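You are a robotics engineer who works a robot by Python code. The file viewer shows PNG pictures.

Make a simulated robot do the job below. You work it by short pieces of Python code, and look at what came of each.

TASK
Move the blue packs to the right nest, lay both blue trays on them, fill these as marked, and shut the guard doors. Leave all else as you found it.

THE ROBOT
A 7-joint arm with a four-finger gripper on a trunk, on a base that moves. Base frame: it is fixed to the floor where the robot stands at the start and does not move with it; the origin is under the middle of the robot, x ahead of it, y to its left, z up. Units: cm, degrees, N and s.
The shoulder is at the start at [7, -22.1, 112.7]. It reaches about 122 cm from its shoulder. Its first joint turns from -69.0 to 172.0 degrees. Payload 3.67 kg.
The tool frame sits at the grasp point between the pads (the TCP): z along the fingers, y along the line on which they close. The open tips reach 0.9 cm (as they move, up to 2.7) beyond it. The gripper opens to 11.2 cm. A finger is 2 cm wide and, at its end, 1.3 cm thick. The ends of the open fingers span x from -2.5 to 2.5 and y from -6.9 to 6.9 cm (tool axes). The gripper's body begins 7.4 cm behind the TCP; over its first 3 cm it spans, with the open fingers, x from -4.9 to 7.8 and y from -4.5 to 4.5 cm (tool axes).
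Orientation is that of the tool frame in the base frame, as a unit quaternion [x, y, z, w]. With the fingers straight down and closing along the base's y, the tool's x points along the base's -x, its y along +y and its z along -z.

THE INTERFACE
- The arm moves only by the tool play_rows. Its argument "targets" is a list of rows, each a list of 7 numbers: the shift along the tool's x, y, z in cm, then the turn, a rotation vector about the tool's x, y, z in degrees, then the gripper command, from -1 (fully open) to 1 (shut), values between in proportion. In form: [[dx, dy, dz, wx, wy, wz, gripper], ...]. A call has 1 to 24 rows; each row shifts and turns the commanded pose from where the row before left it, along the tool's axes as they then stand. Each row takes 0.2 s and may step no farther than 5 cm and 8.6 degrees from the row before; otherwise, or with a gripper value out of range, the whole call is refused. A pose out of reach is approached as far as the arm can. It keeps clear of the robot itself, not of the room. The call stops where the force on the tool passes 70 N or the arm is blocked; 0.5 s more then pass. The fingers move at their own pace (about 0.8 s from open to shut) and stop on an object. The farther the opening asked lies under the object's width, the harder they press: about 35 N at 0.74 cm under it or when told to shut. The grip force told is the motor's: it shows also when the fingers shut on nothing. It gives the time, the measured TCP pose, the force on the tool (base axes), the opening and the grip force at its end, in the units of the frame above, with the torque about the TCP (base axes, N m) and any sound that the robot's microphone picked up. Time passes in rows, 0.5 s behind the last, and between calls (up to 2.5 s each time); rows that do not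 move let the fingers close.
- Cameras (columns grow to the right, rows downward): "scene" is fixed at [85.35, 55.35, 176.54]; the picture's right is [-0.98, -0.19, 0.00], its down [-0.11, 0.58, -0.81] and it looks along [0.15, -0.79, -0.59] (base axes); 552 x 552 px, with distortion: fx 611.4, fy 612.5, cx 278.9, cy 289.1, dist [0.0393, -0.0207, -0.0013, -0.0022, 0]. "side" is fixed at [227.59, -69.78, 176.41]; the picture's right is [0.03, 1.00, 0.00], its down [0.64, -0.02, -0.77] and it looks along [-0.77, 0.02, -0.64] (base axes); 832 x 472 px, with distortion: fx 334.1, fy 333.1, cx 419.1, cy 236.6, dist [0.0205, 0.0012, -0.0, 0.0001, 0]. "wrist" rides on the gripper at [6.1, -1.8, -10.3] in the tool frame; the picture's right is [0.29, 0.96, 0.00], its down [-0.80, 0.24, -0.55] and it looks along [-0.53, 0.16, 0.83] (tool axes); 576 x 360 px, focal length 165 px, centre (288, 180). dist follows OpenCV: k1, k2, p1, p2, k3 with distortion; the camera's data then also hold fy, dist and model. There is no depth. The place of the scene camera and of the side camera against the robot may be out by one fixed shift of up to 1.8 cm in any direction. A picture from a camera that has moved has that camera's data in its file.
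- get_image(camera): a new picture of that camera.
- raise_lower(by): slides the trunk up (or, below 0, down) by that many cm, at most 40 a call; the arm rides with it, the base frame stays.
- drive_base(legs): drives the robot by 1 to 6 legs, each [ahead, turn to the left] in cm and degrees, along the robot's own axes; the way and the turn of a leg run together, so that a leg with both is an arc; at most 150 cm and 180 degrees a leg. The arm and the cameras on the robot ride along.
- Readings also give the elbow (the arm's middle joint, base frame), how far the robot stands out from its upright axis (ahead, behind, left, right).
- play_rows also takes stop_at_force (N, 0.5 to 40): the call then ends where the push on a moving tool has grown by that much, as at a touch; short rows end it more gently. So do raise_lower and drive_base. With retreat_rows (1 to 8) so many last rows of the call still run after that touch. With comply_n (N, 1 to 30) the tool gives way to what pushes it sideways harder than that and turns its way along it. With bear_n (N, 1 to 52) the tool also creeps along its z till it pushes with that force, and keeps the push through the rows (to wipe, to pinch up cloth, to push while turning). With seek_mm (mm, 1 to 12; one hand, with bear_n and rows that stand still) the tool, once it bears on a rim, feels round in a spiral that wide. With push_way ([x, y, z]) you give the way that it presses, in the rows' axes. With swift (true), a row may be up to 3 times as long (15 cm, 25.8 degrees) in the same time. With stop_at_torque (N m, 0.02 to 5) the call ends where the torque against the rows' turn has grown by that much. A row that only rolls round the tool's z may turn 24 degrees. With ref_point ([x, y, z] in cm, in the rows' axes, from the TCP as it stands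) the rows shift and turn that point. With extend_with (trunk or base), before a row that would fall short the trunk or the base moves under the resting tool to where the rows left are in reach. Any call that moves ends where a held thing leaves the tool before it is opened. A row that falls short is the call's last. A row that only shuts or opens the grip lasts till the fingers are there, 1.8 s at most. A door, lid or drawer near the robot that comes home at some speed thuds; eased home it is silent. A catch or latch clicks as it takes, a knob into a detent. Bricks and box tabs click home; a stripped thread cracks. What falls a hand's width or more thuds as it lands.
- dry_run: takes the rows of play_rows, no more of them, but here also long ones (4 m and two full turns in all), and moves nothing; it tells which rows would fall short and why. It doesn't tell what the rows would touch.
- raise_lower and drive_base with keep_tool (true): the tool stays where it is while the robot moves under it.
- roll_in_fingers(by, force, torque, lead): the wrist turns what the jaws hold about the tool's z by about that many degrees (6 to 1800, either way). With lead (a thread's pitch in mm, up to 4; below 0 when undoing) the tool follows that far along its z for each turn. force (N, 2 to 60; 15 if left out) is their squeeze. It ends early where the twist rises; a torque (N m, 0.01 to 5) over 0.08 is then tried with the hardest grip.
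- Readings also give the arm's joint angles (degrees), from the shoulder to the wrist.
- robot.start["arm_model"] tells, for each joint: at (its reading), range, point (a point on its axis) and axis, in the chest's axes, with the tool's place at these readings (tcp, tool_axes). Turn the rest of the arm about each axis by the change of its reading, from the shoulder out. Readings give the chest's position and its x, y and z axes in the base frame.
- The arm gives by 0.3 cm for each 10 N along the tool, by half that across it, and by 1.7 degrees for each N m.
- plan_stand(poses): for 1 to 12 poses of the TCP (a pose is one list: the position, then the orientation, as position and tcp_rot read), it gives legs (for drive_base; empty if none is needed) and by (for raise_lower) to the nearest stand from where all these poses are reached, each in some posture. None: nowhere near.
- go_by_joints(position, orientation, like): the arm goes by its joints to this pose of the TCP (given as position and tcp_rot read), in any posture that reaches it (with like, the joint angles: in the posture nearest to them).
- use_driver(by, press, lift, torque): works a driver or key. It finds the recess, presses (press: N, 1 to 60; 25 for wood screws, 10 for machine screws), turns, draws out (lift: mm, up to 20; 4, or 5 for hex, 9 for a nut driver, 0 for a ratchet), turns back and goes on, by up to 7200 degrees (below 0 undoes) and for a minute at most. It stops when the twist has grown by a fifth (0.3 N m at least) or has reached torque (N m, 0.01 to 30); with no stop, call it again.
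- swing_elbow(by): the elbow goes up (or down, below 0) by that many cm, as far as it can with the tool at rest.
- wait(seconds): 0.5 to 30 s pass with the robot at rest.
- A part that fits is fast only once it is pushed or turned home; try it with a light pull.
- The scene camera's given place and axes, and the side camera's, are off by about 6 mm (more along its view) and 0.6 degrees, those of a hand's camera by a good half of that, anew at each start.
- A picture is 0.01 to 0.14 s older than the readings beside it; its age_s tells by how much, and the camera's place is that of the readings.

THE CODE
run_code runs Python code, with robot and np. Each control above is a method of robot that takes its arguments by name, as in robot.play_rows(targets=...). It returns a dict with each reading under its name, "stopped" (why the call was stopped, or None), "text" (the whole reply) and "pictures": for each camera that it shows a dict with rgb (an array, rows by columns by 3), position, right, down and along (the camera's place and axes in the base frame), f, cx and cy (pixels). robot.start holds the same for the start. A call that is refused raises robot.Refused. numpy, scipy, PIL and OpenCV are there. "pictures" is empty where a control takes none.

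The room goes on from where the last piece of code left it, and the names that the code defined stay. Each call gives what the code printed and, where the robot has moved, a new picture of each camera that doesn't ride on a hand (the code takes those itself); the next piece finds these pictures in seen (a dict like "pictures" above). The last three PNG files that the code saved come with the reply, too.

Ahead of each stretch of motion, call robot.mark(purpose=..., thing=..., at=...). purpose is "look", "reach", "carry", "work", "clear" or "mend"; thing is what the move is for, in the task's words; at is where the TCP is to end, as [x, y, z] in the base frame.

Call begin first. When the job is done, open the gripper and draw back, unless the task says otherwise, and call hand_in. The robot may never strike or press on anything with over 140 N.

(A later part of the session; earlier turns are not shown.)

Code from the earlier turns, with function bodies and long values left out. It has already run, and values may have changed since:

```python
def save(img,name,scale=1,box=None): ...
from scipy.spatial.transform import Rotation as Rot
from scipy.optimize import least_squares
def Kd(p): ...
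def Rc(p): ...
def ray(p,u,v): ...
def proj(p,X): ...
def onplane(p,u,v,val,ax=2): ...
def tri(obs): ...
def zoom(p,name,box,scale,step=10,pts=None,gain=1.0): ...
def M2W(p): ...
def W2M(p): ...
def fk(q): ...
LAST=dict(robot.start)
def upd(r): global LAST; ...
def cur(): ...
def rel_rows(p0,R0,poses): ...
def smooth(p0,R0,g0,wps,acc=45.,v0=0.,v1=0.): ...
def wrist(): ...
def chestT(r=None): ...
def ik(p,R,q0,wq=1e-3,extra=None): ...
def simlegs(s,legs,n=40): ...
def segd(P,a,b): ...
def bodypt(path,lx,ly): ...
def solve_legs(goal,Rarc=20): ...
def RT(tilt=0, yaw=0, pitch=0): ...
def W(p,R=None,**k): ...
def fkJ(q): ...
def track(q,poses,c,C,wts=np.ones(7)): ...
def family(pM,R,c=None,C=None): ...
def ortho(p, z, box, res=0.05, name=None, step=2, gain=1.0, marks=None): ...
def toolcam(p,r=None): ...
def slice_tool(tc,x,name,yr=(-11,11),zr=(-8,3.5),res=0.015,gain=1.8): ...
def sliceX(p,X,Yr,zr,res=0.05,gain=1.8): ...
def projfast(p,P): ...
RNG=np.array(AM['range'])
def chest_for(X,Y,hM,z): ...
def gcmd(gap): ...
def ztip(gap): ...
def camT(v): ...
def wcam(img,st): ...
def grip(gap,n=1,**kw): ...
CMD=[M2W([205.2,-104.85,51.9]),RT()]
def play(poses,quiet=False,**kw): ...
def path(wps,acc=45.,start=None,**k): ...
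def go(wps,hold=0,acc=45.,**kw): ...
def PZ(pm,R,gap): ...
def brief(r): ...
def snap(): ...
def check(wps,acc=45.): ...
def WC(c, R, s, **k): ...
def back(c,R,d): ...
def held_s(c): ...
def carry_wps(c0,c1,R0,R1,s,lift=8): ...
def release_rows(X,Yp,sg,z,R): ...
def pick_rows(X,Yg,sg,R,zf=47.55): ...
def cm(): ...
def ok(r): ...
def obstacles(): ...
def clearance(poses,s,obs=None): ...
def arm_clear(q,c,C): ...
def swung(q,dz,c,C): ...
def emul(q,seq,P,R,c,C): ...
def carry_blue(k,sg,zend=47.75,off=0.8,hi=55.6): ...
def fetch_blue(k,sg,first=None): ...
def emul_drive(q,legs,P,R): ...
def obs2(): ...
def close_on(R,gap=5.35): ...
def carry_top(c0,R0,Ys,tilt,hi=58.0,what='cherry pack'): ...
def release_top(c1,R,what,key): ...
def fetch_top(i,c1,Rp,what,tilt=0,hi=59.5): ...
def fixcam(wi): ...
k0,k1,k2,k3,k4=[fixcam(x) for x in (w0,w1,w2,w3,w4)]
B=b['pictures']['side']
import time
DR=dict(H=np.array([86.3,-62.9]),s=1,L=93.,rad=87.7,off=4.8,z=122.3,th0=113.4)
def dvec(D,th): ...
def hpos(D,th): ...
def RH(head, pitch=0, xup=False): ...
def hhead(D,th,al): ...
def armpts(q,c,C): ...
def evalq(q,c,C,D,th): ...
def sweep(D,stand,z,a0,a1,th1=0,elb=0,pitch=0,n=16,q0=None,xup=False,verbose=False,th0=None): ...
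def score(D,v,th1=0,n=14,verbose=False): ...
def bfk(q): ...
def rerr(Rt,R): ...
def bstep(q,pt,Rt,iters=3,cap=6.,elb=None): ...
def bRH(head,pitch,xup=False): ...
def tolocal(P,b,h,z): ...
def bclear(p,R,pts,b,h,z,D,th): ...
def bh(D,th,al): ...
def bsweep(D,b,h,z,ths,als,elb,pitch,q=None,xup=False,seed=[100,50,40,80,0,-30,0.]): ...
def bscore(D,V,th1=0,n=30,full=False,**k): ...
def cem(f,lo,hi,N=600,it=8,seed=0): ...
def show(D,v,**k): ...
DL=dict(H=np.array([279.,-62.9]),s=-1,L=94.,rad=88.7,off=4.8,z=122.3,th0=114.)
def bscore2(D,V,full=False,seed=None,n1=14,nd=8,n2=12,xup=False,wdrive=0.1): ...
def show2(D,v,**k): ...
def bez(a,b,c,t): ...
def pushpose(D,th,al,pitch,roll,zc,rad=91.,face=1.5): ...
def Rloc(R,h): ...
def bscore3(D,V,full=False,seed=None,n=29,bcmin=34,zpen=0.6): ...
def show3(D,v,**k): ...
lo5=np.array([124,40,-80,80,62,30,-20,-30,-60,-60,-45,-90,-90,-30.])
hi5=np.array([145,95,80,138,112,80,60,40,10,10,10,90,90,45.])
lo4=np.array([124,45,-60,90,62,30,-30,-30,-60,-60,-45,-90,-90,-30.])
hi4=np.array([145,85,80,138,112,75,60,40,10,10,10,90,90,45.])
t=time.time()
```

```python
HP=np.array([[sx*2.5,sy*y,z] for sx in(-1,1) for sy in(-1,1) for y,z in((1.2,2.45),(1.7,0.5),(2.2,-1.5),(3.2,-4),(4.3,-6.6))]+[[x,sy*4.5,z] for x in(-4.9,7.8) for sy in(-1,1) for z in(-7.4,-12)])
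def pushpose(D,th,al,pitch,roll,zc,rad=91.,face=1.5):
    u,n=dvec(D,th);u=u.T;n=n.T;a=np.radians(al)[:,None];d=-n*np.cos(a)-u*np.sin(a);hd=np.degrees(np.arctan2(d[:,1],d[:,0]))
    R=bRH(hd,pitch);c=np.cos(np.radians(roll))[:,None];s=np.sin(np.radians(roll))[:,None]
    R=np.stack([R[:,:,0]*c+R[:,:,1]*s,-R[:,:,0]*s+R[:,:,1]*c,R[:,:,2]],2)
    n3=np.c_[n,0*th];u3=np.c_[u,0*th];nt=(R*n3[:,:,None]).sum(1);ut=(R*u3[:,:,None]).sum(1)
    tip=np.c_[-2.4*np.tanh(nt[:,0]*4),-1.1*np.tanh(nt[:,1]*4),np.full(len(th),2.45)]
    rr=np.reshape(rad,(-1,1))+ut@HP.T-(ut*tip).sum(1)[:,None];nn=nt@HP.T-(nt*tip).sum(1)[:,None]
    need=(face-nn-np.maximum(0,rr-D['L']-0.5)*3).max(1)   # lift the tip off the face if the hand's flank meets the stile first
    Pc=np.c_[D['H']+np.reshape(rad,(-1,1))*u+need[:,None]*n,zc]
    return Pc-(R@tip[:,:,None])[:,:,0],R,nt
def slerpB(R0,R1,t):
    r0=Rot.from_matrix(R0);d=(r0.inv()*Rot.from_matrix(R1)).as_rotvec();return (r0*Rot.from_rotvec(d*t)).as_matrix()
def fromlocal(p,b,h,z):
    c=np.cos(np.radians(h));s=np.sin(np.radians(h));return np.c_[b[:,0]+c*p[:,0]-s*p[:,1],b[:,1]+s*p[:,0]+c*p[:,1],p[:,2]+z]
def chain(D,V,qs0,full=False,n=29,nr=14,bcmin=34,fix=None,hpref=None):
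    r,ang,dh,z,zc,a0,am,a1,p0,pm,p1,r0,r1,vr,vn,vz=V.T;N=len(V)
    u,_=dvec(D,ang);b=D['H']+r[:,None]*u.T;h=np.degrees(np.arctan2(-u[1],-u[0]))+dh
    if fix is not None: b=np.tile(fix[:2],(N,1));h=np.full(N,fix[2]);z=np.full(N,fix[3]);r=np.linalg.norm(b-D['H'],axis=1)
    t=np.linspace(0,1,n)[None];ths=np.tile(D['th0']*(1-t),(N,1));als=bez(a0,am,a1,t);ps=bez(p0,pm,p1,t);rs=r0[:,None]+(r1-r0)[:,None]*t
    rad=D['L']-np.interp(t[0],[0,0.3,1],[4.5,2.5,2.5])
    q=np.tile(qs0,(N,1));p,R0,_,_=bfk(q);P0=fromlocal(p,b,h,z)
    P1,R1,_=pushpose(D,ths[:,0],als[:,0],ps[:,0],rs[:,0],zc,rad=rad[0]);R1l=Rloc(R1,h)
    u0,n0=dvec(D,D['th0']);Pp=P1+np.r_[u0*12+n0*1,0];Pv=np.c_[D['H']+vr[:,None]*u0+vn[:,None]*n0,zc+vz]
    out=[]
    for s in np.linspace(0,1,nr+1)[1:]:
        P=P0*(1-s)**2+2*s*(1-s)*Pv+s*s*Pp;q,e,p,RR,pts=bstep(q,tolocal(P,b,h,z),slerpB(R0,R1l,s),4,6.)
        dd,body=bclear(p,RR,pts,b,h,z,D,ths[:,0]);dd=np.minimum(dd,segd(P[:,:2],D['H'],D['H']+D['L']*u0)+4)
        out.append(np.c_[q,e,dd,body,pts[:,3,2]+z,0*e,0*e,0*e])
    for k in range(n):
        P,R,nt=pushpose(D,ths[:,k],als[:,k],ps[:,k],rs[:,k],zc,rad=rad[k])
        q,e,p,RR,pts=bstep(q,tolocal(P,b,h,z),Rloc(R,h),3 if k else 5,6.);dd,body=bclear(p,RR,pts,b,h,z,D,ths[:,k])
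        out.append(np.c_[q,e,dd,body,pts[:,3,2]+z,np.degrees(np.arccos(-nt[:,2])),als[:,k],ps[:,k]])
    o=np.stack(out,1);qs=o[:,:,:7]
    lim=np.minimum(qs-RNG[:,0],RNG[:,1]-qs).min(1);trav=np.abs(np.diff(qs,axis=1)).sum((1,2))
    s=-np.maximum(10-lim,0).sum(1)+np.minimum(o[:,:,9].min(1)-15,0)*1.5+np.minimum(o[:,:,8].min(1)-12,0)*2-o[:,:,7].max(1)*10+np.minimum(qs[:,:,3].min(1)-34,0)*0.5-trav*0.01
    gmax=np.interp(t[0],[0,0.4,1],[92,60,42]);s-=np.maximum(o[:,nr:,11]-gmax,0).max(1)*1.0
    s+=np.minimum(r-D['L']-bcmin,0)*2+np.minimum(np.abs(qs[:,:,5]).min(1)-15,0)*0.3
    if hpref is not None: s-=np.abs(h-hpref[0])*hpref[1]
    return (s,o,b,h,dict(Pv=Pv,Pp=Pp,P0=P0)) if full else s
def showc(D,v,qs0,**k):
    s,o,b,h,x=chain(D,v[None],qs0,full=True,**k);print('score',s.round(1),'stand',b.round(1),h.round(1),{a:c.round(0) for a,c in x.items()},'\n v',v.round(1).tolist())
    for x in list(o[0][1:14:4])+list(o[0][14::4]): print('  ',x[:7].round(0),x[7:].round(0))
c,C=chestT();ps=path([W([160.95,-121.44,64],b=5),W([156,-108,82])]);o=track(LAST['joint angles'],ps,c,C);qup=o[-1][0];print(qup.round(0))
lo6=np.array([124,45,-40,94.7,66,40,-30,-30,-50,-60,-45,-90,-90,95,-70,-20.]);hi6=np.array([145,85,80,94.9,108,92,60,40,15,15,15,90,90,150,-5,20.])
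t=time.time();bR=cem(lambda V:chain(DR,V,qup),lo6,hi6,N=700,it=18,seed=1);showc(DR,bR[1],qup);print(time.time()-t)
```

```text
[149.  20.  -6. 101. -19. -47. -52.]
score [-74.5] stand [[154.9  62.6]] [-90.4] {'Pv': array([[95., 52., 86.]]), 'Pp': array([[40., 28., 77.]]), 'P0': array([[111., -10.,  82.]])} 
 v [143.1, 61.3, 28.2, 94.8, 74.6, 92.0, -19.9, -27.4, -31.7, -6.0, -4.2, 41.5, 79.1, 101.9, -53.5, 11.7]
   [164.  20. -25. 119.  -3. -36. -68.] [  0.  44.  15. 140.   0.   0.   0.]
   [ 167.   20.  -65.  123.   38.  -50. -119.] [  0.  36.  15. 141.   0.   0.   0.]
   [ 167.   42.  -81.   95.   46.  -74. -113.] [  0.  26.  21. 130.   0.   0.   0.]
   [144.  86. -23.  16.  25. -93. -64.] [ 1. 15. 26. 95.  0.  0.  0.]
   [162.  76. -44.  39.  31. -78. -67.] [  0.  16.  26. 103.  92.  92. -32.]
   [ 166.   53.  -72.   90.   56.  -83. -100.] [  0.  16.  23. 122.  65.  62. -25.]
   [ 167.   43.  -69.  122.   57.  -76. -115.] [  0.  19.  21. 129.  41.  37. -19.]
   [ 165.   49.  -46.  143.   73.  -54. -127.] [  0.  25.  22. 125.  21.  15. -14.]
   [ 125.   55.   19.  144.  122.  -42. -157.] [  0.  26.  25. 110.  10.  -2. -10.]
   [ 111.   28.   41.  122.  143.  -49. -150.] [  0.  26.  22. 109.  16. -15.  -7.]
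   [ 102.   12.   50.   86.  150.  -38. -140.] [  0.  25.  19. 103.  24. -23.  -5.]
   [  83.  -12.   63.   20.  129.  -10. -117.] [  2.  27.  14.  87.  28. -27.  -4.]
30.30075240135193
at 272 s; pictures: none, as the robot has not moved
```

```python
def basecl(D,b,th):
    uu=dvec(D,th)[0].T;rr=b-D['H'];tt=np.clip((rr*uu).sum(1),0,D['L']);return np.linalg.norm(rr-tt[:,None]*uu,axis=1)
def chain2(D,V,qs0,full=False,n1=16,nd=6,n2=10,nr=14,bcmin=38,fix=None,pref=None,wd=0.08):
    r,ang,dh,z,zc,a0,am,a1,p0,pm,p1,r0,rm,r1,vr,vn,vz,thm,ah,tu=V.T;N=len(V)
    u,_=dvec(D,ang);b=D['H']+r[:,None]*u.T;h=np.degrees(np.arctan2(-u[1],-u[0]))+dh
    if fix is not None: b=np.tile(fix[:2],(N,1));h=np.full(N,fix[2]);z=np.full(N,fix[3])
    b0=b.copy();h0=h.copy();th0=np.full(N,D['th0'])
    q=np.tile(qs0,(N,1));p,R0,_,_=bfk(q);P0=fromlocal(p,b,h,z)
    P1,R1,_=pushpose(D,th0,a0,p0,r0,zc,rad=D['L']-4.5);R1l=Rloc(R1,h)
    u0,n0=dvec(D,D['th0']);Pp=P1+np.r_[u0*12+n0*1,0];Pv=np.c_[D['H']+vr[:,None]*u0+vn[:,None]*n0,zc+vz]
    out=[];bc=np.full(N,99.);gx=np.zeros(N)
    for s in np.linspace(0,1,nr+1)[1:]:
        P=P0*(1-s)**2+2*s*(1-s)*Pv+s*s*Pp;q,e,p,RR,pts=bstep(q,tolocal(P,b,h,z),slerpB(R0,R1l,s),4,6.)
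        dd,body=bclear(p,RR,pts,b,h,z,D,th0);dd=np.minimum(dd,segd(P[:,:2],D['H'],D['H']+D['L']*u0)+4)
        out.append(np.c_[q,e,dd,body,pts[:,3,2]+z,0*e,th0])
    def stp(th,al,pi,ro,it=3):
        nonlocal q,bc,gx
        f=1-th/D['th0'];P,R,nt=pushpose(D,th,al,pi,ro,zc,rad=D['L']-np.interp(f,[0,0.3,1],[4.5,2.5,2.5]))
        q,e,p,RR,pts=bstep(q,tolocal(P,b,h,z),Rloc(R,h),it,6.);dd,body=bclear(p,RR,pts,b,h,z,D,th);g=np.degrees(np.arccos(-nt[:,2]))
        gx=np.maximum(gx,g-np.interp(f,[0,0.45,1],[85,58,42]));bc=np.minimum(bc,basecl(D,b,th))
        out.append(np.c_[q,e,dd,body,pts[:,3,2]+z,g,th])
    for k,t in enumerate(np.linspace(0,1,n1)): stp(th0+(thm-th0)*t,a0+(am-a0)*t,p0+(pm-p0)*t,r0+(rm-r0)*t,3 if k else 5)
    for k in range(nd):
        hm=np.radians(h+tu/nd/2);b=b+(ah/nd)[:,None]*np.c_[np.cos(hm),np.sin(hm)];h=h+tu/nd;stp(thm,am,pm,rm,4)
    for t in np.linspace(0,1,n2+1)[1:]: stp(thm*(1-t),am+(a1-am)*t,pm+(p1-pm)*t,rm+(r1-rm)*t)
    o=np.stack(out,1);qs=o[:,:,:7]
    lim=np.minimum(qs-RNG[:,0],RNG[:,1]-qs).min(1);trav=np.abs(np.diff(qs,axis=1)).sum((1,2))
    s=-np.maximum(12-lim,0).sum(1)+np.minimum(o[:,:,9].min(1)-16,0)*1.5+np.minimum(o[:,:,8].min(1)-13,0)*2-o[:,:,7].max(1)*10+np.minimum(qs[:,:,3].min(1)-40,0)*0.5-trav*0.01-gx
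    s+=np.minimum(bc-bcmin,0)*2+np.minimum(np.abs(qs[:,:,5]).min(1)-15,0)*0.3-np.abs(ah)*wd-np.abs(tu)*0.04
    if pref is not None: s-=pref(b0,h0,b,h)
    return (s,o,dict(A=np.c_[b0,h0],B=np.c_[b,h],Pv=Pv,Pp=Pp,P0=P0,bc=bc)) if full else s
def showc2(D,v,qs0,**k):
    s,o,x=chain2(D,v[None],qs0,full=True,**k);print('score',s.round(1),{a:c[0].round(0).tolist() for a,c in x.items()},'\n v',v.round(1).tolist())
    for i in (1,5,9,13,14,19,24,29,32,35,40,45): x=o[0,i];print('  ',i,x[:7].round(0),x[7:].round(0))
qnow=np.array(LAST['joint angles'])
lo7=np.array([125,65,-40,110,66,40,-10,-30,-50,-50,-45,-70,-70,-70,95,-70,-20,25,10,-30.]);hi7=np.array([160,110,60,132,108,85,60,40,10,10,10,70,70,70,150,0,20,80,90,60.])
prefR=lambda b0,h0,b,h: np.maximum(0,b0[:,1]-86)*1.0+0.02*np.linalg.norm(b0-[142,-24],axis=1)+0.02*np.abs(h0+49)
t=time.time();bR=cem(lambda V:chain2(DR,V,qnow,pref=prefR),lo7,hi7,N=800,it=22,seed=1);showc2(DR,bR[1],qnow,pref=prefR);print(time.time()-t)
```

```text
score [-21.4] {'A': [135.0, 65.0, -101.0], 'B': [138.0, 52.0, -54.0], 'Pv': [104.0, 62.0, 60.0], 'Pp': [41.0, 29.0, 77.0], 'P0': [72.0, -10.0, 87.0], 'bc': 44.0} 
 v [137.2, 69.0, 10.3, 126.6, 75.7, 79.6, -10.0, -21.0, -36.5, 1.2, -17.2, -65.6, 70.0, 70.0, 107.3, -65.5, -15.9, 46.2, 14.3, 46.3]
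   1 [121.  27.  -6. 106. -25.  -7. -59.] [  0.  22.  21. 147.   0. 113.]
   5 [114.  41. -18. 125. -45.  35. -76.] [  0.  24.  24. 139.   0. 113.]
   9 [118.  58. -30. 110. -91.  44. -65.] [  0.  28.  26. 136.   0. 113.]
   13 [  97.   61.  -16.   57. -118.   76.  -32.] [  0.  15.  26. 126.   0. 113.]
   14 [ 100.   55.  -13.   63. -116.   69.  -31.] [  0.  13.  26. 128.  82. 113.]
   19 [ 109.   57.  -14.  107. -107.   62.  -27.] [  0.  21.  26. 132.  54.  91.]
   24 [ 83.  43.  20. 122. -85.  60. -14.] [  0.  25.  24. 119.  23.  69.]
   29 [ 71.  16.  47. 101. -75.  54.  33.] [  0.  26.  19. 107.  10.  46.]
   32 [ 67.  36.  43. 115. -72.  70.  21.] [  0.  26.  22. 107.  10.  46.]
   35 [ 57.  53.  39. 124. -78.  91.  16.] [  0.  21.  17. 106.  10.  46.]
   40 [ 69.  41.  58. 102. -36.  72.  19.] [  0.  26.  23. 110.  17.  23.]
   45 [71. 21. 64. 43. -8. 37. 16.] [  0.  25.  20. 109.  27.   0.]
51.89287853240967
at 272 s; pictures: none, as the robot has not moved
```

```python
def cem2(f,m,sg,lo,hi,N=400,it=30,seed=0,tmax=55):
    rng=np.random.default_rng(seed);m=np.array(m,float);Cv=np.diag(np.array(sg,float)**2);best=(f(m[None])[0],m.copy());t=time.time()
    for i in range(it):
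        V=np.clip(rng.multivariate_normal(m,Cv,N),lo,hi);s=f(V);j=np.argsort(-s)[:N//6];E=V[j];w=np.log(len(j)+.5)-np.log(np.arange(1,len(j)+1));w/=w.sum()
        d=E-m;Cv=0.55*Cv+0.45*(d.T*w)@d;m=w@E
        if s[j[0]]>best[0]: best=(s[j[0]],V[j[0]].copy())
        if time.time()-t>tmax: break
    return best
g=[140,78,25,122,85,80,10,-5,-30,-15,-15,0,0,0,112,-50,0,40,30,20]
sg=[5,4,15,5,8,4,12,10,10,10,10,20,20,20,8,10,6,8,10,12]
lo7[3]=104;lo7[11:14]=-45;hi7[11:14]=45
bR=cem2(lambda V:chain2(DR,V,qnow,pref=prefR),g,sg,lo7,hi7,N=400,it=45);showc2(DR,bR[1],qnow,pref=prefR)
```

```text
score [-20.8] {'A': [127.0, 65.0, -94.0], 'B': [132.0, 46.0, -57.0], 'Pv': [104.0, 49.0, 57.0], 'Pp': [40.0, 29.0, 77.0], 'P0': [73.0, -17.0, 92.0], 'bc': 42.0} 
 v [134.6, 72.3, 14.0, 131.6, 76.6, 83.9, -10.0, -30.0, -34.5, -17.1, -18.3, -44.7, -6.2, -21.1, 95.5, -60.3, -19.5, 39.4, 20.5, 36.4]
   1 [118.  25.  -3. 103. -22.  -7. -55.] [  0.  20.  21. 150.   0. 113.]
   5 [105.  38.  -9. 122. -37.  38. -67.] [  0.  19.  24. 138.   0. 113.]
   9 [104.  60. -19. 111. -77.  48. -59.] [  0.  17.  26. 134.   0. 113.]
   13 [  99.   67.  -21.   71. -108.   74.  -23.] [  0.  15.  26. 131.   0. 113.]
   14 [ 101.   60.  -18.   75. -104.   66.  -23.] [  0.  13.  26. 133.  85. 113.]
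   19 [102.  65.  -7. 118. -90.  54. -58.] [  0.  22.  26. 133.  58.  89.]
   24 [ 72.  36.  35. 124. -52.  62. -79.] [  0.  24.  18. 115.  31.  64.]
   29 [ 68.   7.  56.  90. -38.  43. -64.] [  0.  26.  17. 110.  20.  39.]
   32 [ 66.  24.  53. 108. -38.  63. -68.] [  0.  26.  20. 110.  20.  39.]
   35 [ 59.  40.  49. 121. -44.  83. -68.] [  0.  20.  16. 108.  20.  39.]
   40 [ 70.  31.  58.  93. -24.  63. -69.] [  0.  24.  22. 114.  26.  20.]
   45 [ 69.  15.  60.  40. -15.  32. -68.] [  0.  23.  19. 112.  35.   0.]
at 272 s; pictures: none, as the robot has not moved
```

```python
lo6=np.array([124,45,-40,104,62,40,-60,-35,-50,-60,-45,-60,-60,95,-70,-20.]);hi6=np.array([145,85,80,138,108,92,60,40,15,15,15,60,60,150,-5,20.])
g=[128,64,35,125,80,85,-20,-20,-30,-15,-25,-30,0,105,-55,-10];sg=[2,3,12,5,8,4,12,8,10,10,8,20,20,8,10,6]
b1=cem2(lambda V:chain(DR,V,qnow),g,sg,lo6,hi6,N=400,it=50);showc(DR,b1[1],qnow)
```

```text
score [-23.3] stand [[153.6  51.2]] [-96.2] {'Pv': array([[110.,  55.,  80.]]), 'Pp': array([[ 40.,  29., 101.]]), 'P0': array([[ 96., -29.,  94.]])} 
 v [132.4, 59.5, 24.3, 134.5, 99.9, 92.0, -60.0, -34.9, -45.8, 15.0, -14.4, -60.0, 58.9, 98.3, -68.5, -19.9]
   [126.  28. -10. 108. -26.  -9. -59.] [  0.  34.  21. 158.   0.   0.   0.]
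   [142.  50. -42. 129. -53.  21. -75.] [  0.  36.  24. 158.   0.   0.   0.]
   [ 155.   58.  -71.  108. -112.   43.  -40.] [  0.  31.  24. 157.   0.   0.   0.]
   [ 137.   82.  -38.   34. -148.   81.   -0.] [  0.  15.  26. 136.   0.   0.   0.]
   [ 140.   72.  -42.   52. -142.   69.   -3.] [  0.  12.  26. 144.  91.  92. -46.]
   [ 156.   64.  -63.   86. -138.   79.  -21.] [  0.  12.  25. 152.  58.  52. -30.]
   [ 154.   61.  -57.  113. -144.   72.  -22.] [  0.  14.  25. 154.  27.  20. -18.]
   [ 143.   71.  -30.  132. -146.   48.   -5.] [  0.  25.  26. 145.  12.  -6. -10.]
   [  84.   62.   45.  133. -118.   27.   -4.] [  0.  25.  26. 129.  25. -24.  -6.]
   [ 74.  37.  66. 115. -81.  22.  -8.] [  0.  23.  23. 121.  35. -35.  -5.]
   [ 75.  17.  73.  87. -57.  19.  -2.] [  0.  22.  20. 121.  39. -38.  -8.]
   [ 75. -10.  77.  34. -38.   6.   8.] [  0.  23.  13. 120.  37. -35. -14.]
at 272 s; pictures: none, as the robot has not moved
```

```python
def ondoor(cam,u,v,D,th,off=0.):
    o,r=ray(cam,u,v);o=W2M(o);r=W2M(r);uu,n=dvec(D,th);t=(off-(o[:2]-D['H'])@n)/(r[:2]@n);P=o+r*t
    return np.round([(P[:2]-D['H'])@uu,P[2]],1)
print('clamps R',ondoor(k1,332,132,DR,113.4),ondoor(k0,328,93,DR,113.4),ondoor(k0,505,205,DR,113.4,1),ondoor(B,603,55,DR,113.4))
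print('clamp L',ondoor(k2,487,268,DL,114))
def doorpts(D,th,zs,rs=(90,93),offs=(-1.5,1.5)):
    u,n=dvec(D,th);return np.array([M2W(np.r_[D['H']+r*u+o*n,z]) for z in zs for r in rs for o in offs])
zoom(k0,'a.png',(300,60,576,240),5,step=20,pts=proj(k0,doorpts(DR,113.4,[45,80,110,122,130],offs=(1.5,))),gain=1.2)
zoom(k1,'b.png',(190,95,400,190),6,step=20,pts=proj(k1,doorpts(DR,113.4,[45,60,80,100],offs=(1.5,))),gain=1.2)
print(tri([(k0,328.5,81),(k1,333,114.5)]), W2M(tri([(k0,328.5,81),(k1,333,114.5)])[0]))
```

```text
clamps R [86.5 73.2] [85.5 82.9] [ 84.1 140.5] [ 89.6 138.6]
clamp L [87.5 66.8]
(array([46.69, 27.92, 45.49]), [0.03, 0.03]) [49.43225052 22.714205   45.49      ]
at 272 s; pictures: a.png, b.png
```

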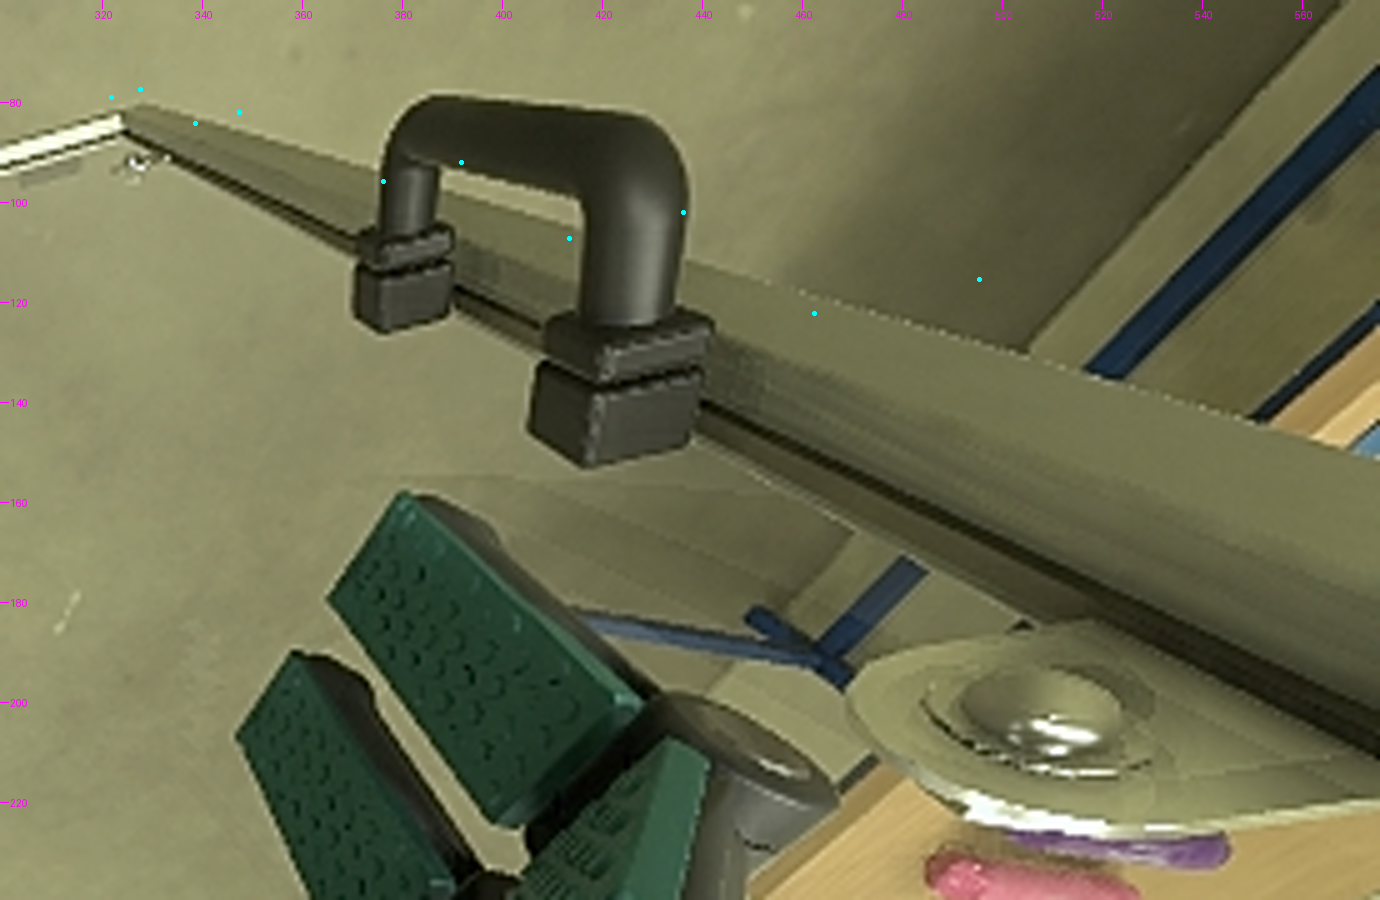

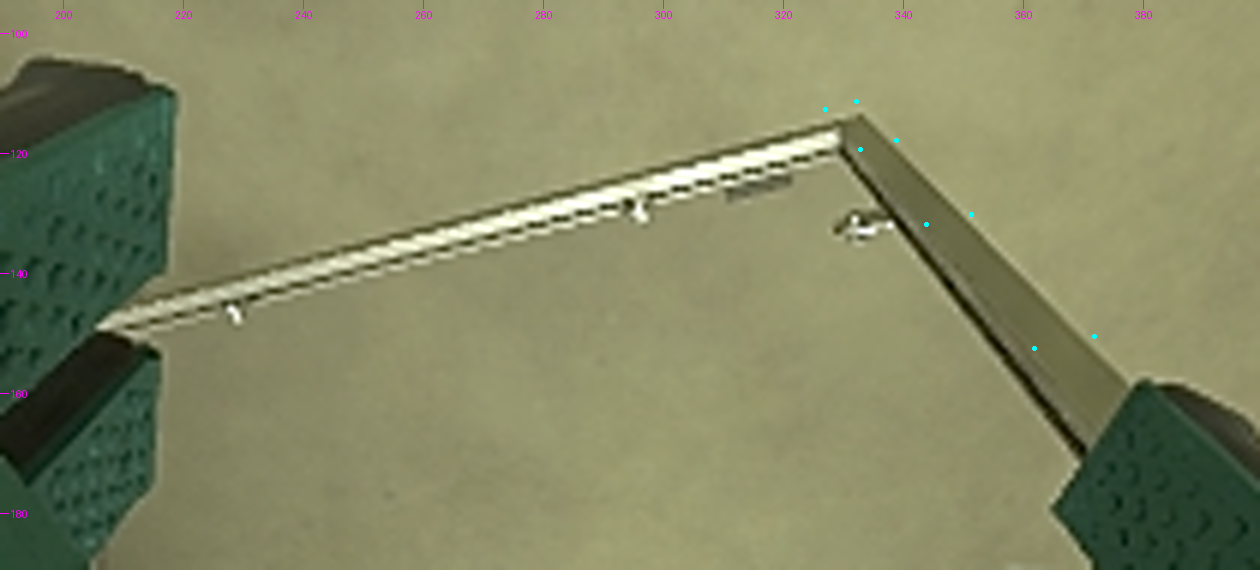

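```python
print(W2M(tri([(k0,327,92),(k1,332.5,132)])[0]))
pushpose.__defaults__=(91.,0.)
DR['L']=93.2;DR['th0']=113.3
p_,_,_=fk(qnow)
def prefR(b0,h0,b,h):
    P0=fromlocal(np.tile(p_,(len(h0),1)),b0,h0,0*h0);d=segd(P0[:,:2],DR['H'],DR['H']+93*dvec(DR,113.3)[0])
    return np.maximum(0,b0[:,1]-84)*1.0+0.02*np.linalg.norm(b0-[142,-24],axis=1)+np.maximum(0,28-d)
lo7[3]=120;hi7[3]=130;lo7[4]=80;lo7[7]=-20;lo7[6]=-5;lo7[16]=-10;hi7[5]=80
g=[138,76,28,127,84,78,5,-10,-30,-17,-18,-20,-6,-10,105,-55,-5,40,25,20]
bR=cem2(lambda V:chain2(DR,V,qnow,pref=prefR),g,sg:=[4,3,8,3,4,3,10,8,8,8,8,15,15,15,8,10,5,6,8,10],lo7,hi7,N=400,it=45);showc2(DR,bR[1],qnow,pref=prefR)
```

```text
[53.05985058 18.23623472 68.82      ]
score [-21.5] {'A': [118.0, 83.0, -74.0], 'B': [134.0, 46.0, -59.0], 'Pv': [107.0, 49.0, 71.0], 'Pp': [42.0, 30.0, 80.0], 'P0': [96.0, -13.0, 89.0], 'bc': 56.0} 
 v [149.0, 77.9, 28.6, 129.3, 80.4, 80.0, -4.5, -19.8, -20.8, -21.6, -13.1, -44.7, -1.9, -9.1, 95.0, -63.4, -9.9, 39.5, 40.2, 14.4]
   1 [122.  23.  -4. 104. -21.  -8. -53.] [  0.  36.  21. 151.   0. 113.]
   5 [115.  33. -14. 130. -32.  45. -62.] [  0.  29.  23. 144.   0. 113.]
   9 [113.  58. -33. 122. -70.  67. -60.] [  0.  16.  26. 137.   0. 113.]
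   13 [112.  75. -39.  78. -95.  88. -28.] [  0.  14.  26. 131.   0. 113.]
   14 [113.  71. -30.  80. -94.  79. -27.] [  0.  16.  26. 132.  81. 113.]
   19 [112.  69. -15. 122. -78.  66. -57.] [  0.  22.  26. 133.  55.  89.]
   24 [ 84.  41.  35. 122. -36.  67. -67.] [  0.  23.  24. 122.  31.  64.]
   29 [ 80.  13.  53.  78. -18.  39. -54.] [  0.  24.  19. 118.  22.  39.]
   32 [ 80.  27.  49. 108. -20.  65. -58.] [  0.  24.  22. 119.  22.  39.]
   35 [ 72.  34.  43. 129. -29.  90. -61.] [  0.  14.  17. 113.  22.  39.]
   40 [ 78.  27.  53.  97. -12.  72. -59.] [  0.  23.  22. 117.  21.  20.]
   45 [ 73.  11.  57.  41.  -5.  43. -59.] [  0.  23.  18. 112.  24.   0.]
at 272 s; pictures: none, as the robot has not moved
```

```python
for qq in ([118,25,-5,125,-25,35,-58],[112,18,-5,128,-25,35,-58],[108,12,0,128,-20,40,-58],[105,15,5,125,-20,40,-58]):
    p,R,pts=fk(np.array(qq,float));print(qq,p.round(0),R[:,2].round(2),R[:,0].round(2),'elbow',pts[3].round(0),'wrist',pts[5].round(0))
bM=W2M([143.94,-8.81,0])[:2];hM=-49.4
def solve2(s,goal,Rarc=40):
    def mk(v): return [[-abs(np.radians(v[0]))*Rarc,v[0]],[v[1],goal[2]-s[2]-v[0]]]
    sol=least_squares(lambda v: simlegs(s,mk(v))[-1,:2]-np.array(goal[:2]),[-30,-80]);return mk(sol.x)
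lg=solve2([*bM,hM],[117,77,-73]);print(np.round(lg,1));pa=simlegs([*bM,hM],lg)
for lx,ly in ((58,-22),(50,-35),(35,-45)):
    hp=bodypt(pa,lx,ly);print(lx,ly,segd(hp,DR['H'],DR['H']+93*dvec(DR,113.3)[0]).min().round(1),segd(hp,(92,-63),(92,-140)).min().round(1))
```

```text
[118, 25, -5, 125, -25, 35, -58] [ 59. -34. -48.] [ 0.49  0.16 -0.86] [-0.46 -0.79 -0.41] elbow [ 50. -44.  19.] wrist [ 49. -37. -29.]
[112, 18, -5, 128, -25, 35, -58] [ 52. -30. -52.] [ 0.33  0.18 -0.93] [-0.42 -0.85 -0.31] elbow [ 54. -39.  15.] wrist [ 45. -34. -32.]
[108, 12, 0, 128, -20, 40, -58] [ 52. -23. -54.] [ 0.35  0.21 -0.91] [-0.38 -0.86 -0.35] elbow [ 56. -33.  12.] wrist [ 44. -27. -34.]
[105, 15, 5, 125, -20, 40, -58] [ 54. -19. -56.] [ 0.37  0.28 -0.88] [-0.4  -0.81 -0.43] elbow [ 57. -35.  10.] wrist [ 45. -25. -36.]
[[-24.5 -35.1]
 [-80.8  11.5]]
58 -22 30.0 24.3
50 -35 18.0 13.2
35 -45 13.1 11.4
at 272 s; pictures: none, as the robot has not moved
```

```python
robot.mark(purpose='clear',thing='lemon pack in the back blue tray',at=[173.1,-103.4,88.6])
r=upd(robot.raise_lower(by=34));brief(r);CMD[0],CMD[1]=cur()
w=snap();save(w['rgb'],'a.png',2.4)
B=robot.get_image(camera='side')['pictures']['side'];zoom(B,'b.png',(240,340,470,472),6,step=20)
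A=robot.get_image(camera='scene')['pictures']['scene'];save(A['rgb'],'c.png',2)
```

```text
t 276.6 stop None | M [ 160.84 -121.47   88.64] F [0.2, 0.3, 0.5] Mo [-0.04, 0.01, 0.03] gap 6.9 gf 0.1
   q [113.9, 23.6, 2.4, 72.5, -17.8, -41.2, -56.5] elbowM [143. -92. 145.] base [143.94, -8.81, -43.2] chest z 128.66
at 277 s; pictures: scene, side, a.png, b.png, c.png
```

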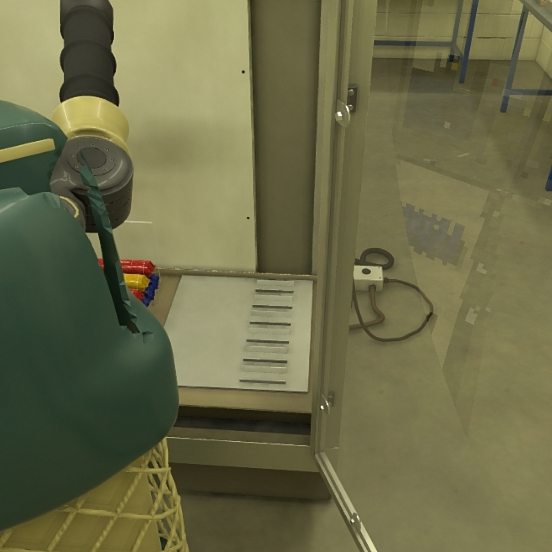

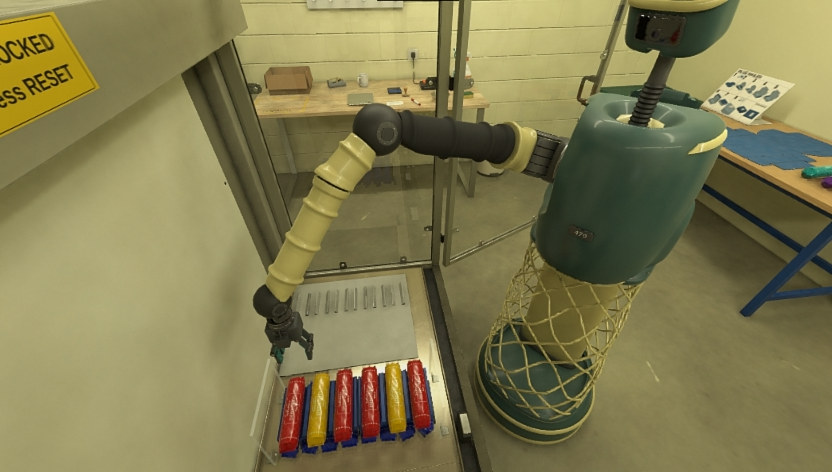

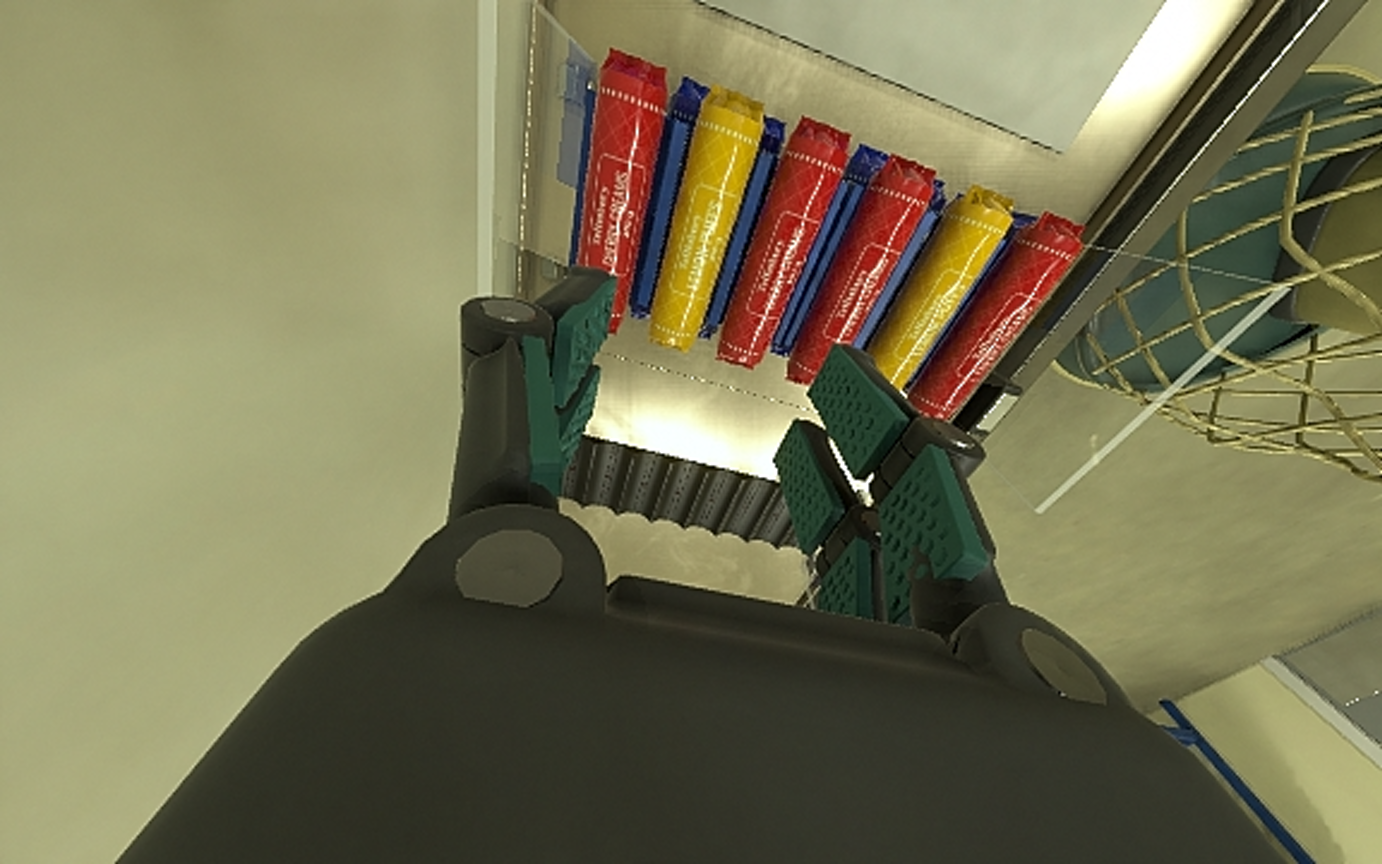

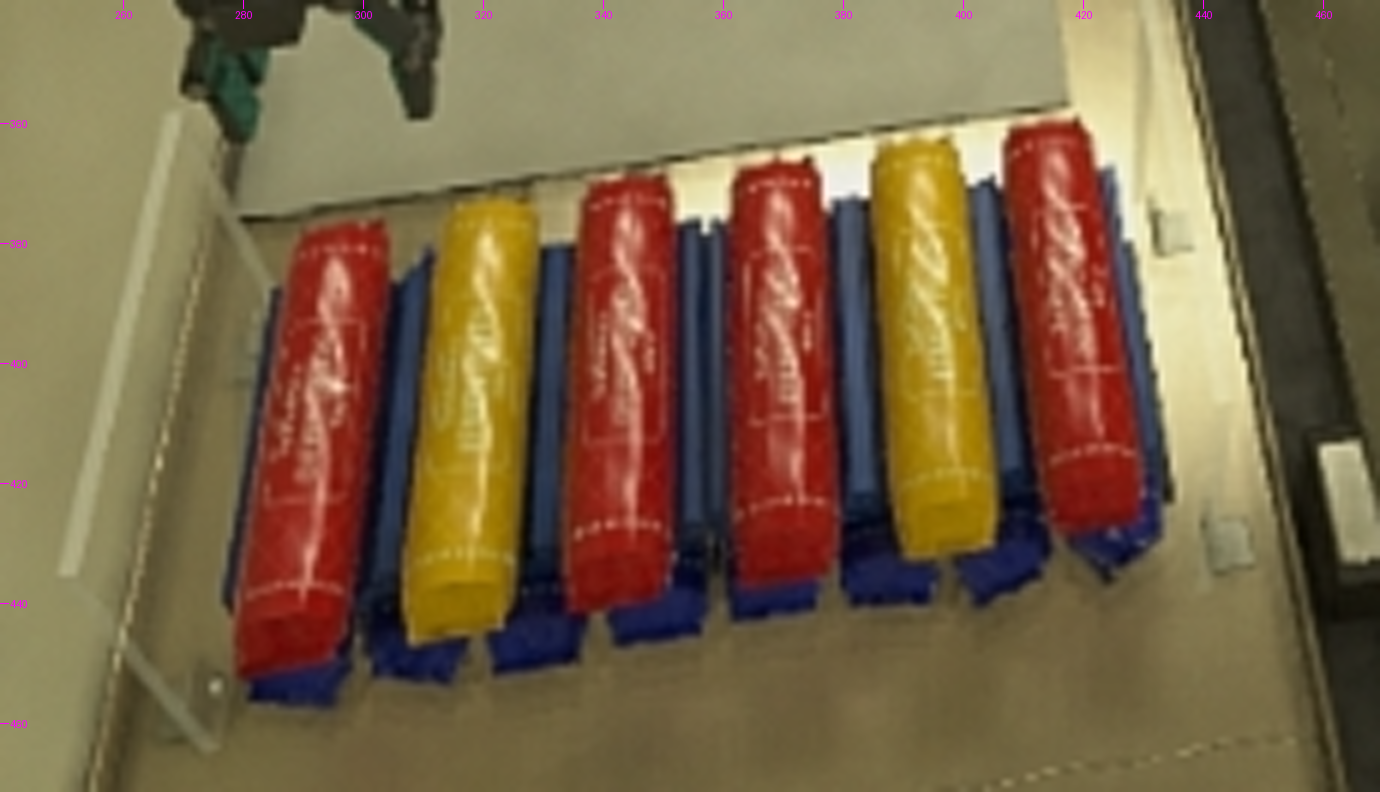

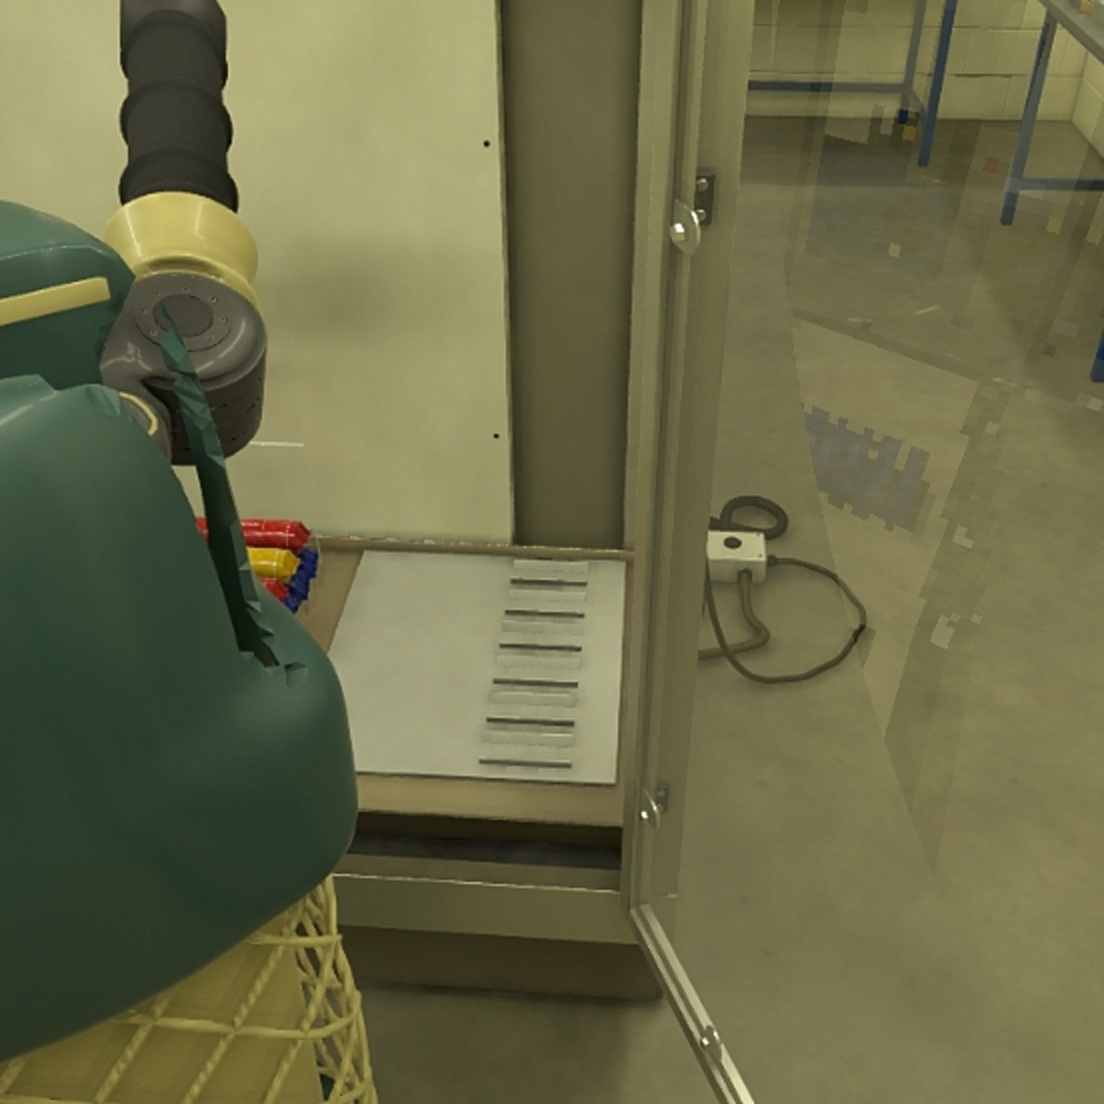

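```python
c,C=chestT();Rl0=C.T@CMD[1].as_matrix()
P1,R1,_=pushpose(DR,np.array([113.3]),np.array([80.]),np.array([-22.]),np.array([-35.]),np.array([83.]),rad=88.7);R1l=Rloc(R1,np.array([-73.]))
Rl=slerpB(Rl0[None],R1l,0.42)[0];print(Rl.round(2))
pret=c+C@np.array([57,-24,-42.]);Rret=Rot.from_matrix(C@Rl)
wps=[dict(p=pret,R=Rret,g=1.0)]
ps=path(wps);o=track(LAST['joint angles'],ps,c,C)
for x in o[::3]+[o[-1]]: print(x[0].round(0),round(x[1],2),W2M(x[2]).round(0))
check(wps);qret=o[-1][0];print(W2M(pret))
lo7[3]=128.6;hi7[3]=128.7;lo7[4]=82
prefR=lambda b0,h0,b,h: np.maximum(0,b0[:,1]-78)*1.0+0.02*np.linalg.norm(b0-[142,-24],axis=1)+0.03*np.abs(h0+55)
g=bR[1].copy();g[3]=128.65;g[4]=83;g[0]=144
bR=cem2(lambda V:chain2(DR,V,qret,pref=prefR),g,[4,3,8,.01,3,3,8,8,8,8,8,12,12,12,8,10,5,5,6,8],lo7,hi7,N=400,it=35,tmax=40);showc2(DR,bR[1],qret,pref=prefR)
```

```text
[[-0.54 -0.7   0.46]
 [-0.74  0.66  0.13]
 [-0.39 -0.27 -0.88]]
[115.  24.   2.  75. -18. -39. -56.] 0.0 [143. -92. 146.]
[123.  22.  -1.  98. -19. -16. -51.] 0.0 [142. -89. 152.]
[126.  16.  -3. 119. -17.  11. -48.] 0.0 [146. -86. 155.]
[124.  11.  -2. 133. -13.  35. -49.] 0.0 [151. -85. 154.]
[123.  10.  -1. 134. -12.  38. -49.] 0.0 [151. -85. 154.]
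model: n 11 q [123.  10.  -1. 134. -12.  38. -49.] err 0.0 elbow [151. -85. 154.] min z 146 | dry: every row is in reach
[160.53478979 -83.71701772  86.6204    ]
score [-18.] {'A': [139.0, 61.0, -107.0], 'B': [140.0, 51.0, -58.0], 'Pv': [46.0, 39.0, 73.0], 'Pp': [42.0, 30.0, 83.0], 'P0': [100.0, 13.0, 87.0], 'bc': 39.0} 
 v [134.5, 67.0, 6.5, 128.7, 82.3, 79.8, -4.9, -19.9, -41.1, 8.5, -8.8, -45.0, 38.8, 25.8, 109.5, -2.9, -9.7, 54.3, 10.0, 48.0]
   1 [123.  31. -14. 128. -39.  36. -54.] [  0.  29.  22. 150.   0. 113.]
   5 [ 130.   58.  -25.  104. -106.   29.  -22.] [  0.  18.  25. 143.   0. 113.]
   9 [ 117.   59.  -24.   78. -124.   54.  -10.] [  0.  14.  26. 137.   0. 113.]
   13 [ 108.   60.  -17.   61. -131.   71.   -8.] [  0.  14.  26. 133.   0. 113.]
   14 [ 109.   54.  -13.   67. -128.   63.   -6.] [  0.  14.  25. 135.  82. 113.]
   19 [ 120.   60.  -17.  105. -122.   57.  -12.] [  0.  21.  26. 138.  56.  94.]
   24 [  91.   55.   15.  123. -108.   54.  -13.] [  0.  24.  25. 126.  25.  74.]
   29 [ 74.  26.  41. 113. -93.  59.   7.] [  0.  25.  21. 112.  10.  54.]
   32 [ 68.  46.  36. 123. -93.  72.  -6.] [  0.  25.  20. 112.  10.  54.]
   35 [ 55.  61.  32. 128. -99.  92. -15.] [  0.  24.  17. 111.  10.  54.]
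   40 [ 68.  42.  58. 108. -45.  78. -21.] [  0.  25.  23. 112.  12.  27.]
   45 [ 71.  17.  66.  40. -18.  41. -22.] [  0.  24.  19. 111.  22.   0.]
at 277 s; pictures: scene, side
```

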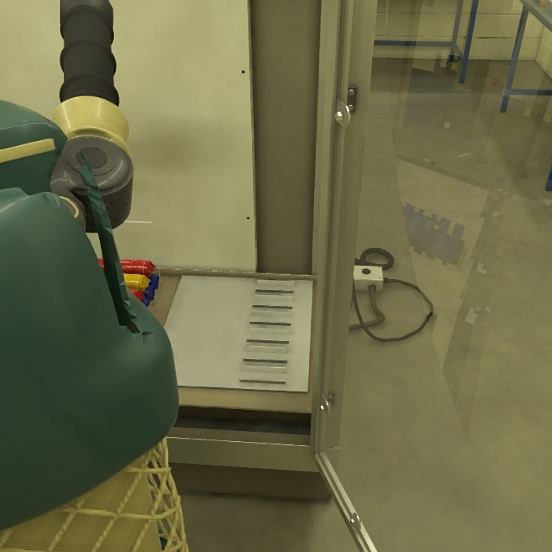

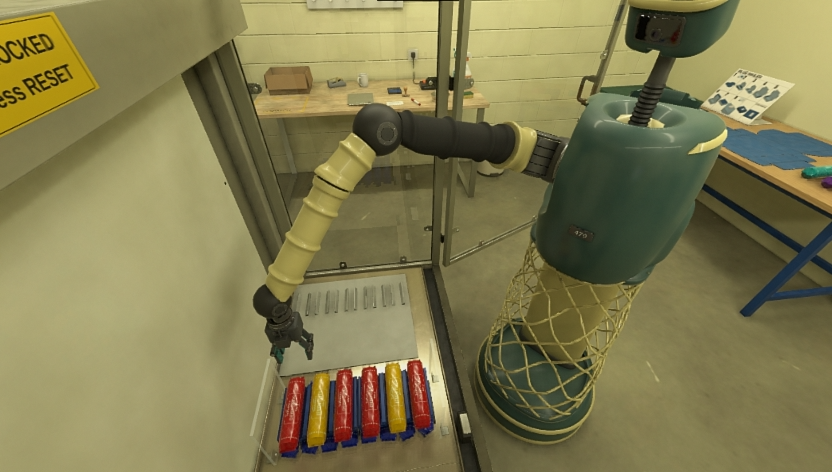

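```python
robot.mark(purpose='clear',thing='right nest',at=[float(x) for x in pret.round(1)])
r=go(wps)
print(LAST['stands out'])
fixA=np.array([119,76,-75,128.66]);qret=np.array(LAST['joint angles'])
g=[146,77,28,128.65,83,80,-4,-19,-25,-15,-13,-40,0,-5,105,-45,-5,42,35,16]
bR=cem2(lambda V:chain2(DR,V,qret,fix=fixA),g,[.01,.01,.01,.01,3,3,8,8,8,8,8,12,12,12,8,10,5,5,6,8],lo7,hi7,N=300,it=30,tmax=30);showc2(DR,bR[1],qret,fix=fixA)
```

```text
t 279.2 stop None | M [160.61 -83.69  86.48] F [0.0, -0.4, 0.2] Mo [-0.02, 0.01, 0.02] gap 0.0 gf 28.4
   q [123.3, 10.0, -1.3, 133.8, -12.6, 37.6, -48.2] elbowM [152. -84. 154.] base [143.94, -8.81, -43.2] chest z 128.71 
   meas-cmd [ 0.08  0.03 -0.14] [ 0.  -0.1 -0.2]
[60.5, 28.0, 30.0, 38.2]
score [-21.3] {'A': [119.0, 76.0, -75.0], 'B': [132.0, 46.0, -59.0], 'Pv': [50.0, 38.0, 72.0], 'Pp': [42.0, 30.0, 81.0], 'P0': [111.0, 15.0, 87.0], 'bc': 50.0} 
 v [146.0, 77.0, 28.0, 128.7, 82.1, 80.0, -5.0, -19.8, -2.9, -32.8, -12.0, -41.5, 10.3, -7.0, 107.0, -7.0, -9.9, 41.4, 32.7, 16.4]
   1 [117.  29. -17. 137. -36.  56. -55.] [  0.  30.  22. 146.   0. 113.]
   5 [113.  56. -39. 118. -76.  75. -49.] [  0.  13.  26. 136.   0. 113.]
   9 [109.  74. -39.  92. -93.  91. -37.] [  0.  13.  26. 130.   0. 113.]
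   13 [ 111.   87.  -29.   72. -103.  100.  -25.] [  0.  14.  26. 126.   0. 113.]
   14 [ 114.   84.  -22.   77. -103.   89.  -25.] [  0.  20.  26. 127.  80. 113.]
   19 [111.  73. -19. 123. -90.  75. -51.] [  0.  22.  26. 131.  53.  89.]
   24 [ 81.  46.  36. 131. -39.  68. -66.] [  0.  23.  23. 120.  32.  65.]
   29 [ 85.  17.  54.  95.   1.  41. -60.] [  0.  22.  20. 122.  33.  41.]
   32 [ 83.  30.  52. 118.  -6.  63. -57.] [  0.  22.  22. 121.  33.  41.]
   35 [ 75.  37.  46. 136. -17.  85. -55.] [  0.  13.  16. 115.  33.  41.]
   40 [ 81.  27.  55. 101.  -5.  69. -56.] [  0.  22.  22. 119.  25.  21.]
   45 [ 74.  11.  56.  41.  -3.  44. -57.] [  0.  23.  18. 113.  23.   0.]
at 279 s; pictures: scene, side
```

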